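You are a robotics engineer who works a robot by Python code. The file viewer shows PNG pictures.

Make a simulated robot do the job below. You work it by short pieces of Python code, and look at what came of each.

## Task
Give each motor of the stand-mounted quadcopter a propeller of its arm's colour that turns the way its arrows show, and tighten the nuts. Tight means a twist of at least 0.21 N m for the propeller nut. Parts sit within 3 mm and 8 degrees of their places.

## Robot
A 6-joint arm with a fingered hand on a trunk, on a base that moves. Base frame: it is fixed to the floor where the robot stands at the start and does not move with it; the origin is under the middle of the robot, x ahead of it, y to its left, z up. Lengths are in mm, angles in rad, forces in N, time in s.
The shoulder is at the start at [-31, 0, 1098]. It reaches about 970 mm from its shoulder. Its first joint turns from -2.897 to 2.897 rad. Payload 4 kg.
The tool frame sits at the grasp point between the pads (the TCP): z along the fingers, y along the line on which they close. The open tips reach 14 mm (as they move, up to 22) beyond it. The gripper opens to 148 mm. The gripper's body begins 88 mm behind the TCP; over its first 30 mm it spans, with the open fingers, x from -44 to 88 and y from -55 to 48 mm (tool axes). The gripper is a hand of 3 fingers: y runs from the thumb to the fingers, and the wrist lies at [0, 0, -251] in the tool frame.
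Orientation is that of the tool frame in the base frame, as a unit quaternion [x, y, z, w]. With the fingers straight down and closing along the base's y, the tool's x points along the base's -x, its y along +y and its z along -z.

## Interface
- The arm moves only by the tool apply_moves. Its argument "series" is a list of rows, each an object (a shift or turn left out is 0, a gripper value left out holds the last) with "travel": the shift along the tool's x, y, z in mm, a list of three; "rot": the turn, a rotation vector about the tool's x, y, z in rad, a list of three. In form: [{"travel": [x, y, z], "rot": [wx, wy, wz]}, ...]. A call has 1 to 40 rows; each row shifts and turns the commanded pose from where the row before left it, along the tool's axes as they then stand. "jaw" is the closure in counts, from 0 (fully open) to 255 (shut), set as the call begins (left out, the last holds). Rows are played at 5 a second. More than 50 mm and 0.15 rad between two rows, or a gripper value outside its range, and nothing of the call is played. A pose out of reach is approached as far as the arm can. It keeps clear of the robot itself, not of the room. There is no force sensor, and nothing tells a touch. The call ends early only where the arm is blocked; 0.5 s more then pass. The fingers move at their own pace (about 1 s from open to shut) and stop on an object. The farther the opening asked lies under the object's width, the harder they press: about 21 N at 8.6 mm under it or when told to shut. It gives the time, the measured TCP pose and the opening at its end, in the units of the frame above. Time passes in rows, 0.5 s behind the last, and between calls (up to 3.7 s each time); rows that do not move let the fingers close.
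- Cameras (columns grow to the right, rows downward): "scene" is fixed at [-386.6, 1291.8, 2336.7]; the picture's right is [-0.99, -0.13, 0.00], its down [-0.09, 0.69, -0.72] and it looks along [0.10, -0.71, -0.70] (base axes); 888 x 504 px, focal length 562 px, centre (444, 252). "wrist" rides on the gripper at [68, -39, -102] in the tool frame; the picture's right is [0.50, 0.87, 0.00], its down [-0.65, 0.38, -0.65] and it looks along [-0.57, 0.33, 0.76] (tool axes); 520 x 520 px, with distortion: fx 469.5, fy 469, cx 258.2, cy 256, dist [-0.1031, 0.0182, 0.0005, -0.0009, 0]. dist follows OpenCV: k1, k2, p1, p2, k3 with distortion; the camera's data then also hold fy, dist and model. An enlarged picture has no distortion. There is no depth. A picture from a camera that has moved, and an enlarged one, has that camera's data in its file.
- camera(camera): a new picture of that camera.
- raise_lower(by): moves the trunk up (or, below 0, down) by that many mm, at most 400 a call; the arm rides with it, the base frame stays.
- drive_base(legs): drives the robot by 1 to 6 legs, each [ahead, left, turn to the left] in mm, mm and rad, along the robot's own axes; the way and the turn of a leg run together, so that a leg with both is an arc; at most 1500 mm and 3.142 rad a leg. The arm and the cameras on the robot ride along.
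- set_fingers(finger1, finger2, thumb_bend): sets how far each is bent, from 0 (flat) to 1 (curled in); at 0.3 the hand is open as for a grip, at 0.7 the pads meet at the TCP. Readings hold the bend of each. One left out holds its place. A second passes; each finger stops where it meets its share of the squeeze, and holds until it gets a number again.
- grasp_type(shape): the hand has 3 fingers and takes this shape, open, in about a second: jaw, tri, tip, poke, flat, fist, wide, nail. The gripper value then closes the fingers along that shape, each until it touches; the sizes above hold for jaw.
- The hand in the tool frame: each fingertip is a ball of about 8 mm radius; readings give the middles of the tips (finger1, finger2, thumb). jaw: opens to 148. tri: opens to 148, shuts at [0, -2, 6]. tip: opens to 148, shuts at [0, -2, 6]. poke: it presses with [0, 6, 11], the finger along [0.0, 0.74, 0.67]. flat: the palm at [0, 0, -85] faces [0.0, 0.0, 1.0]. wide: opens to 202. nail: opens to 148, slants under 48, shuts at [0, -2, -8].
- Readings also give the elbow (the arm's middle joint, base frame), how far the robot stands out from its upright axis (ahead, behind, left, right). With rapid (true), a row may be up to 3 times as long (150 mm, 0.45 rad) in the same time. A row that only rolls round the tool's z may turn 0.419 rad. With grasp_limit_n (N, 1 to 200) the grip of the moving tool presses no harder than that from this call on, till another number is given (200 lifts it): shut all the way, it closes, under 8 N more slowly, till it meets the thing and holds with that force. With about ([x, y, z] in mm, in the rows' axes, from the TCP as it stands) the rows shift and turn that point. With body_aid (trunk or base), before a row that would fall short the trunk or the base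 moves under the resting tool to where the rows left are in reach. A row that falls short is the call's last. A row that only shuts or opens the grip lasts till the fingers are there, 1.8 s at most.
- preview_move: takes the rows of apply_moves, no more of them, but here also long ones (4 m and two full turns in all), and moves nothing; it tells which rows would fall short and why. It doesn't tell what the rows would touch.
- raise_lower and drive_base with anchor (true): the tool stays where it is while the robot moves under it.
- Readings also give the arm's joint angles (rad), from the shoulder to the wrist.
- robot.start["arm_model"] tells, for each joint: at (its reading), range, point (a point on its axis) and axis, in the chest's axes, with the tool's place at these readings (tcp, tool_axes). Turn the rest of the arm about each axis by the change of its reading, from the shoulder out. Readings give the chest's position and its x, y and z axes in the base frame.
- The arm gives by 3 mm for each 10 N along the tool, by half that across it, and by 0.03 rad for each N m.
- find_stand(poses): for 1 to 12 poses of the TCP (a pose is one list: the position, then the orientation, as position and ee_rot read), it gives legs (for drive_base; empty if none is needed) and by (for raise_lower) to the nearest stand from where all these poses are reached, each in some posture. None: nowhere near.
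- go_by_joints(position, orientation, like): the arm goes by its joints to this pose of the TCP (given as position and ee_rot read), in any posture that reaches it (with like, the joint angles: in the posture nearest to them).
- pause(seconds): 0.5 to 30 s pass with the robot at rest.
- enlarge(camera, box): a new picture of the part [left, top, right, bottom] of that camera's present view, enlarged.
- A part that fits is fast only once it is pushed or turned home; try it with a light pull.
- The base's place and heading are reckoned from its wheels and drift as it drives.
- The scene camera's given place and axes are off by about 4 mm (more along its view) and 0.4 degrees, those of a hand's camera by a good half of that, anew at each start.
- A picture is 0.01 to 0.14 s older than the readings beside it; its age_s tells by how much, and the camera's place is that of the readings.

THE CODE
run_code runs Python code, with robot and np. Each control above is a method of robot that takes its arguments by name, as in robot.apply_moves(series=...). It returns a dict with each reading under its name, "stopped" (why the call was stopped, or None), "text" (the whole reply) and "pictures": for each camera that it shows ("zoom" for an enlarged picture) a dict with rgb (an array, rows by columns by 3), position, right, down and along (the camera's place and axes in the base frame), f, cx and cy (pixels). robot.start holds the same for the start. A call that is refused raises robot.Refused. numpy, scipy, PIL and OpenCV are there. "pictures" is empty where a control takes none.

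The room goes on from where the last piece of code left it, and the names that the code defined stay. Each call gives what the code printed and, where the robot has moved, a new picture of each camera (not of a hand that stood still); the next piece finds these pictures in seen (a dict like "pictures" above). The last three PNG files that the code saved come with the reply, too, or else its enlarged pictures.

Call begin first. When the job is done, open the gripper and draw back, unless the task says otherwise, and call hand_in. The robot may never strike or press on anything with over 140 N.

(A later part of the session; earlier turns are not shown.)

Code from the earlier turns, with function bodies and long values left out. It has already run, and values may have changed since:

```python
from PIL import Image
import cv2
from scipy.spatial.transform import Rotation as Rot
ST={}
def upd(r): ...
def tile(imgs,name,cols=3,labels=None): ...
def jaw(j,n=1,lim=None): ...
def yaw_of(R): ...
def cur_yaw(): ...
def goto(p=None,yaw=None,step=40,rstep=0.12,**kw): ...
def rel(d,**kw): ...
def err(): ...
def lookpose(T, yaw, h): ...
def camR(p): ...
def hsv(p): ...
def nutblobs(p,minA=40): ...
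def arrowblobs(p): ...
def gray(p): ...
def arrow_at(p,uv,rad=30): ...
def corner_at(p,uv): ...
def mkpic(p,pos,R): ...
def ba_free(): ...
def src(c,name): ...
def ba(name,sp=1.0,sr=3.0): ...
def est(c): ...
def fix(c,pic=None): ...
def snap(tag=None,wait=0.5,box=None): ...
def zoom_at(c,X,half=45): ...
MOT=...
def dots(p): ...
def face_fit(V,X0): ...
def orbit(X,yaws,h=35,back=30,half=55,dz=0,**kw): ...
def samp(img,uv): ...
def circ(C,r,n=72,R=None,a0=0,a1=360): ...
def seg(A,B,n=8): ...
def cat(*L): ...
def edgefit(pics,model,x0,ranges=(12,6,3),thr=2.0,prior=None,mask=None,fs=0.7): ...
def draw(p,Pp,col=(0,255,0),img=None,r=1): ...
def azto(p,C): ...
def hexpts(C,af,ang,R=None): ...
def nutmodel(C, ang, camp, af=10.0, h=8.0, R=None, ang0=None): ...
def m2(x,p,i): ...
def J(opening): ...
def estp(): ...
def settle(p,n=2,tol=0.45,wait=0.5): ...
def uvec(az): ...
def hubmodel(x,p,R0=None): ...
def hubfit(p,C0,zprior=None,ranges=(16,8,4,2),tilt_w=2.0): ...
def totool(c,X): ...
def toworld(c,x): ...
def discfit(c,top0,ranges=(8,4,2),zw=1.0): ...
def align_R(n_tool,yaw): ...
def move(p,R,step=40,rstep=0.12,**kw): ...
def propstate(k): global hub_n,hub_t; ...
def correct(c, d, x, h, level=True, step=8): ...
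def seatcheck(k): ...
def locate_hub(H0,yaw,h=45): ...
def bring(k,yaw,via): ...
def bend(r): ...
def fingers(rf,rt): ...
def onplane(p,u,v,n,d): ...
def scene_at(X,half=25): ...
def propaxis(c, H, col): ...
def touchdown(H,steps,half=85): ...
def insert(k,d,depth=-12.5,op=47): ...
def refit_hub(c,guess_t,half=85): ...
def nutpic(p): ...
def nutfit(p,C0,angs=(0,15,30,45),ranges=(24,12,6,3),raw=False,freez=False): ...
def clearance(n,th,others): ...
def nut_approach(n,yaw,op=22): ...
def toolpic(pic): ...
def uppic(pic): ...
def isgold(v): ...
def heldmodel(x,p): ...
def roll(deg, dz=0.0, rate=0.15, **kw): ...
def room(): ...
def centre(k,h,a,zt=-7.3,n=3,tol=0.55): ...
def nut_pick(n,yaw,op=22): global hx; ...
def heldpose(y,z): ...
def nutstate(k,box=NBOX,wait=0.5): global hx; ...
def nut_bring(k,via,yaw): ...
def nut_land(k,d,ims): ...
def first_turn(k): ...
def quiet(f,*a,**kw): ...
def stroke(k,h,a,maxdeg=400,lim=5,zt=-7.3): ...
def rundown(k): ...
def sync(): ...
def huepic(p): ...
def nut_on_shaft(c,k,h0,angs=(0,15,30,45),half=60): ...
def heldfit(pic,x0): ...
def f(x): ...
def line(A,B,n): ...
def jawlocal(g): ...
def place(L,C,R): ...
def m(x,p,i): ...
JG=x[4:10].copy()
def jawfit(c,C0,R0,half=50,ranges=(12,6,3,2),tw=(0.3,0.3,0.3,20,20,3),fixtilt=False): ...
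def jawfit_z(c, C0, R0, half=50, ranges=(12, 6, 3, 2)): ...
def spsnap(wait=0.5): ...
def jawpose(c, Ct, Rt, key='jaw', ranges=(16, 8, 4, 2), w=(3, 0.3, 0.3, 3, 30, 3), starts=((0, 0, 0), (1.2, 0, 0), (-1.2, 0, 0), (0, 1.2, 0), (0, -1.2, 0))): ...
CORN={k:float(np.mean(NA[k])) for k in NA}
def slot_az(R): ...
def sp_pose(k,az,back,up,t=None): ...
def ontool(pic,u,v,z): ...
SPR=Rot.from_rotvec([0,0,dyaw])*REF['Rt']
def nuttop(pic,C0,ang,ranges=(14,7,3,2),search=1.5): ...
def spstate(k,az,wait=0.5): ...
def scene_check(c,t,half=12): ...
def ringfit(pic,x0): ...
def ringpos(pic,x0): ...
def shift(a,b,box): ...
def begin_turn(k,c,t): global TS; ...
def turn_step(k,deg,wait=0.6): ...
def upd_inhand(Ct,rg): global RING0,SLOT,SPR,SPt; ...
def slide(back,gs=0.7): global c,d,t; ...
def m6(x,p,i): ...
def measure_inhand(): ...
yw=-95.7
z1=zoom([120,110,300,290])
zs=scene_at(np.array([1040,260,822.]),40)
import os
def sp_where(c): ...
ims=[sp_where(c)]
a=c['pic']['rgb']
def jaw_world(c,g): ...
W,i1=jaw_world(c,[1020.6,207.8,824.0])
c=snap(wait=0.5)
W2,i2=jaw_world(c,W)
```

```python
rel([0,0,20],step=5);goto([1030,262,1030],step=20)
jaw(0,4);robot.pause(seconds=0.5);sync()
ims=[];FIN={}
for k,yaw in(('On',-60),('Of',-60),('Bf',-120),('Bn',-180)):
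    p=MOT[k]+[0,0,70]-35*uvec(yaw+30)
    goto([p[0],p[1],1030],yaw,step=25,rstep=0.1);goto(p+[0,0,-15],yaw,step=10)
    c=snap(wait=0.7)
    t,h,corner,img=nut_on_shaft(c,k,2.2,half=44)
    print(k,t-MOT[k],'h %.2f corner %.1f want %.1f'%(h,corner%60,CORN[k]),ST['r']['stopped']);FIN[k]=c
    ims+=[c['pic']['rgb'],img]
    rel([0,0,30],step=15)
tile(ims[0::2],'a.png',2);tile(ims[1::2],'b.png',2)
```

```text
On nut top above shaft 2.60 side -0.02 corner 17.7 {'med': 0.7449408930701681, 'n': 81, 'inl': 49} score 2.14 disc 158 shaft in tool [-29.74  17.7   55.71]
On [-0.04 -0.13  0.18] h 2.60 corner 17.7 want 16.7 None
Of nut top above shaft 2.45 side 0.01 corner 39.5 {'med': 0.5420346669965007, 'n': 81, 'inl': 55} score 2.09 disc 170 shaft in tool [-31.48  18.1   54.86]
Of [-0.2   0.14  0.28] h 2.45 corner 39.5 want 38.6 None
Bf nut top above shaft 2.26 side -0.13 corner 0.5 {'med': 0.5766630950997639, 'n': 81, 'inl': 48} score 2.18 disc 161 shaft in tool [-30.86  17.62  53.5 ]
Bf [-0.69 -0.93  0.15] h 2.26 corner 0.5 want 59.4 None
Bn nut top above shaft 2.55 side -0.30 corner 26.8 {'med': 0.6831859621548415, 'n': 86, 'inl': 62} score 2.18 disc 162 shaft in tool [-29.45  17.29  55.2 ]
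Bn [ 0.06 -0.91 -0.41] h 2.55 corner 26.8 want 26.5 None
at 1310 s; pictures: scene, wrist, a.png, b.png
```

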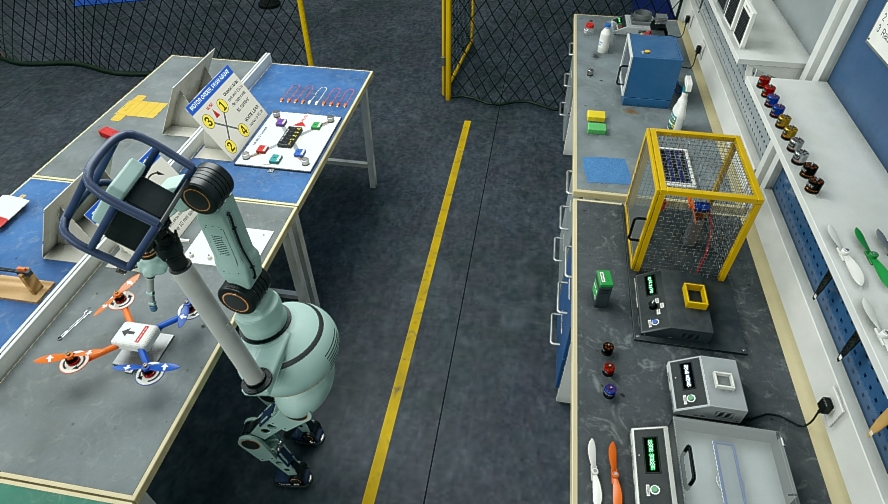

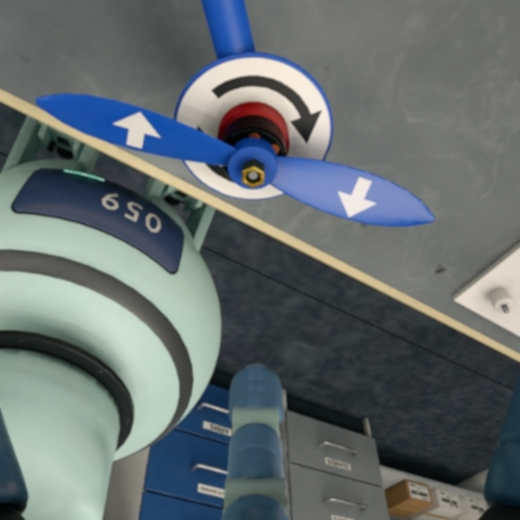

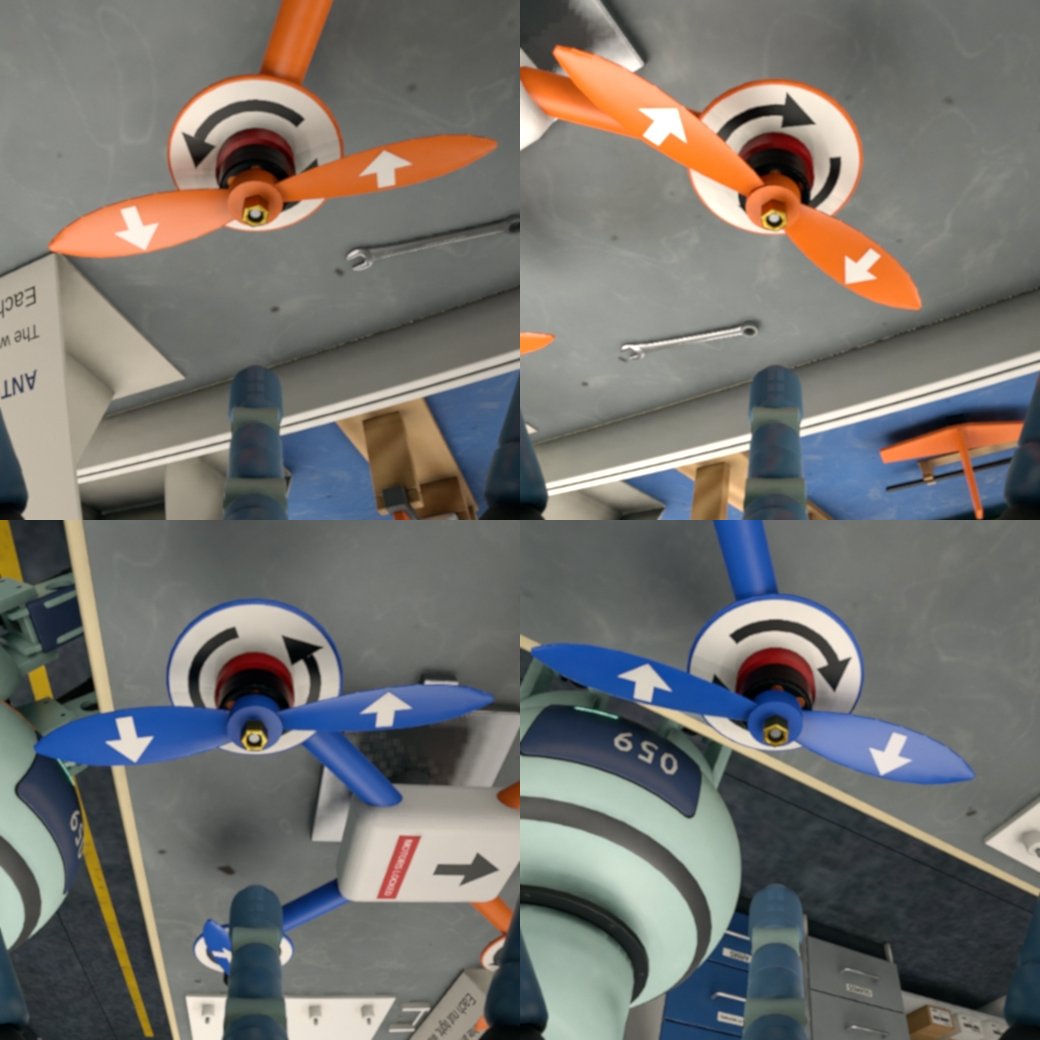

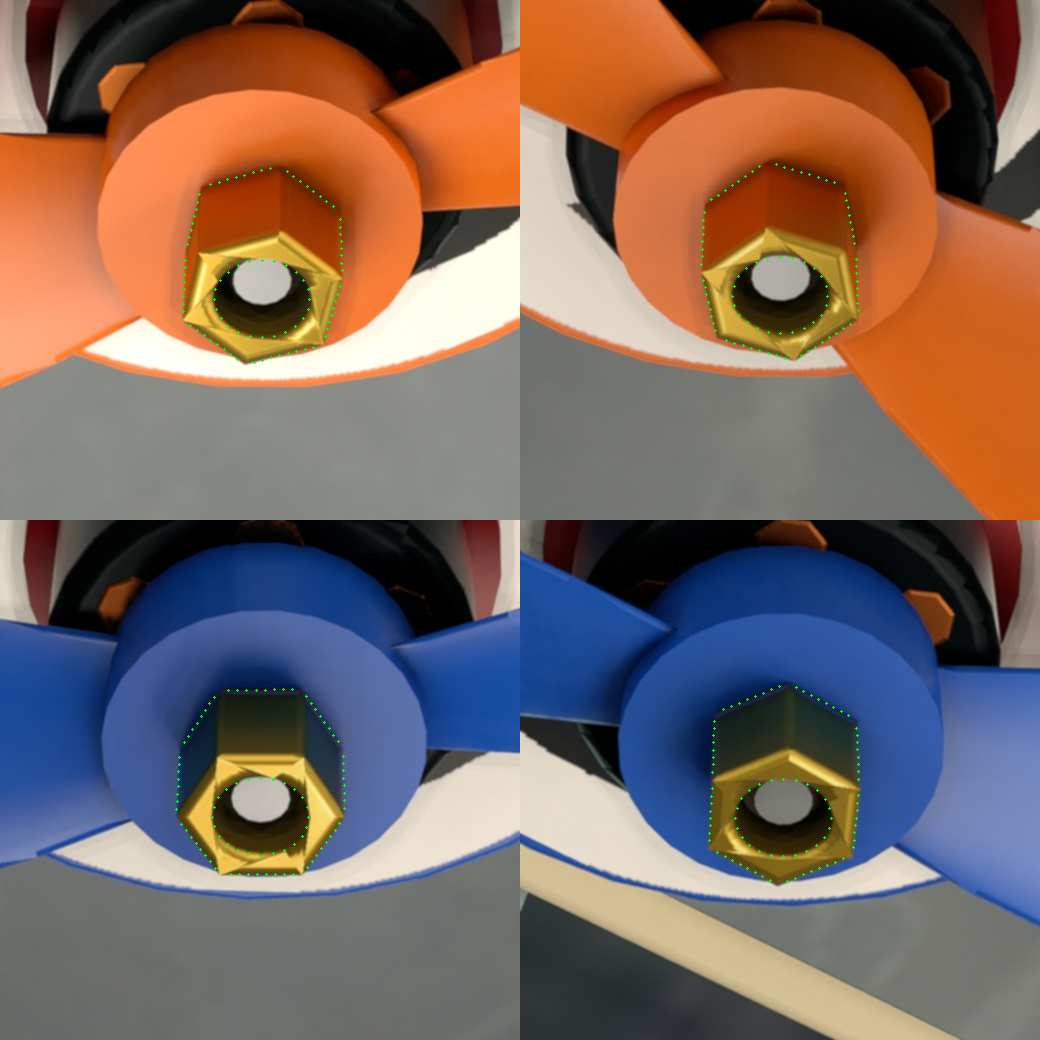

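```python
goto([720,220,1120],-90,step=25,rstep=0.1)
goto([740,120,1180],-40,step=25,rstep=0.1)
c=snap(wait=0.6);a=c['pic']['rgb']
r=upd(robot.drive_base(legs=[[-200,0,0]]));print(r['stopped'],r['position'],r['opening'],r['robot x, y, heading'])
zs=robot.enlarge(camera='scene',box=[0,180,320,400])['pictures']['zoom']['rgb']
Image.fromarray(np.array(zs)).save('a.png');Image.fromarray(np.array(a)).save('b.png')
```

```text
None [534.7, 117.7, 1183.2] 147.6 [186.6, 257.6, 0.008]
at 1318 s; pictures: scene, wrist, a.png, b.png
```

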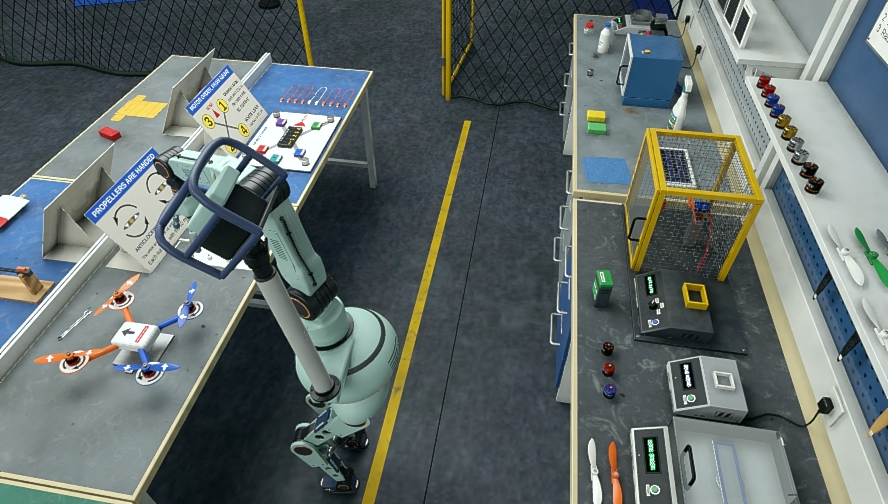

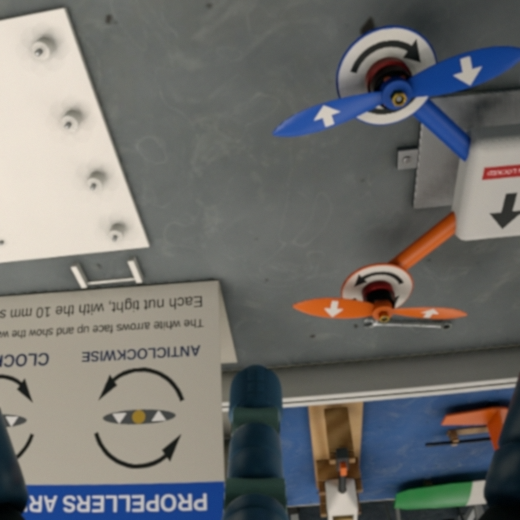

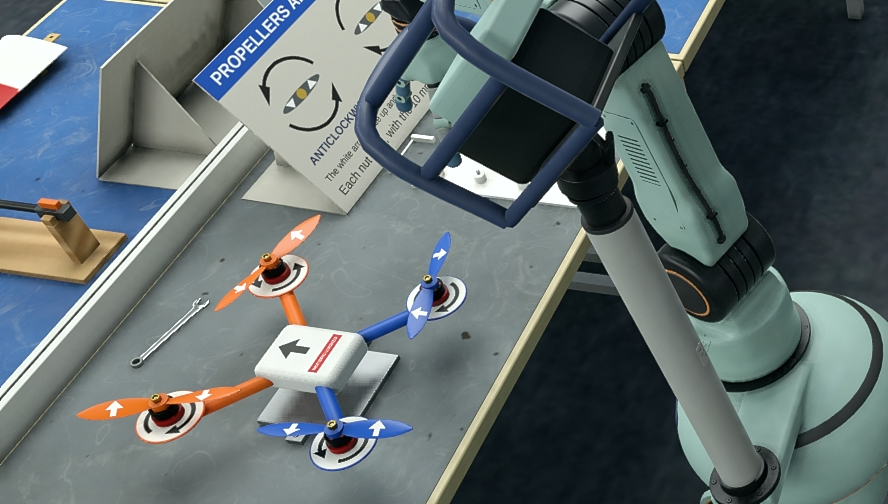

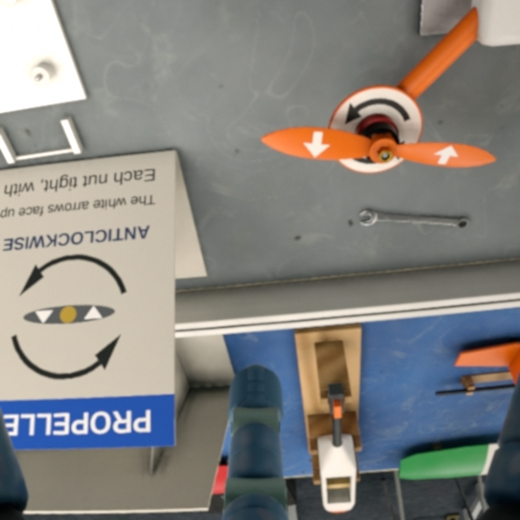

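Request:
hand_in()

```text
Handed in.
```

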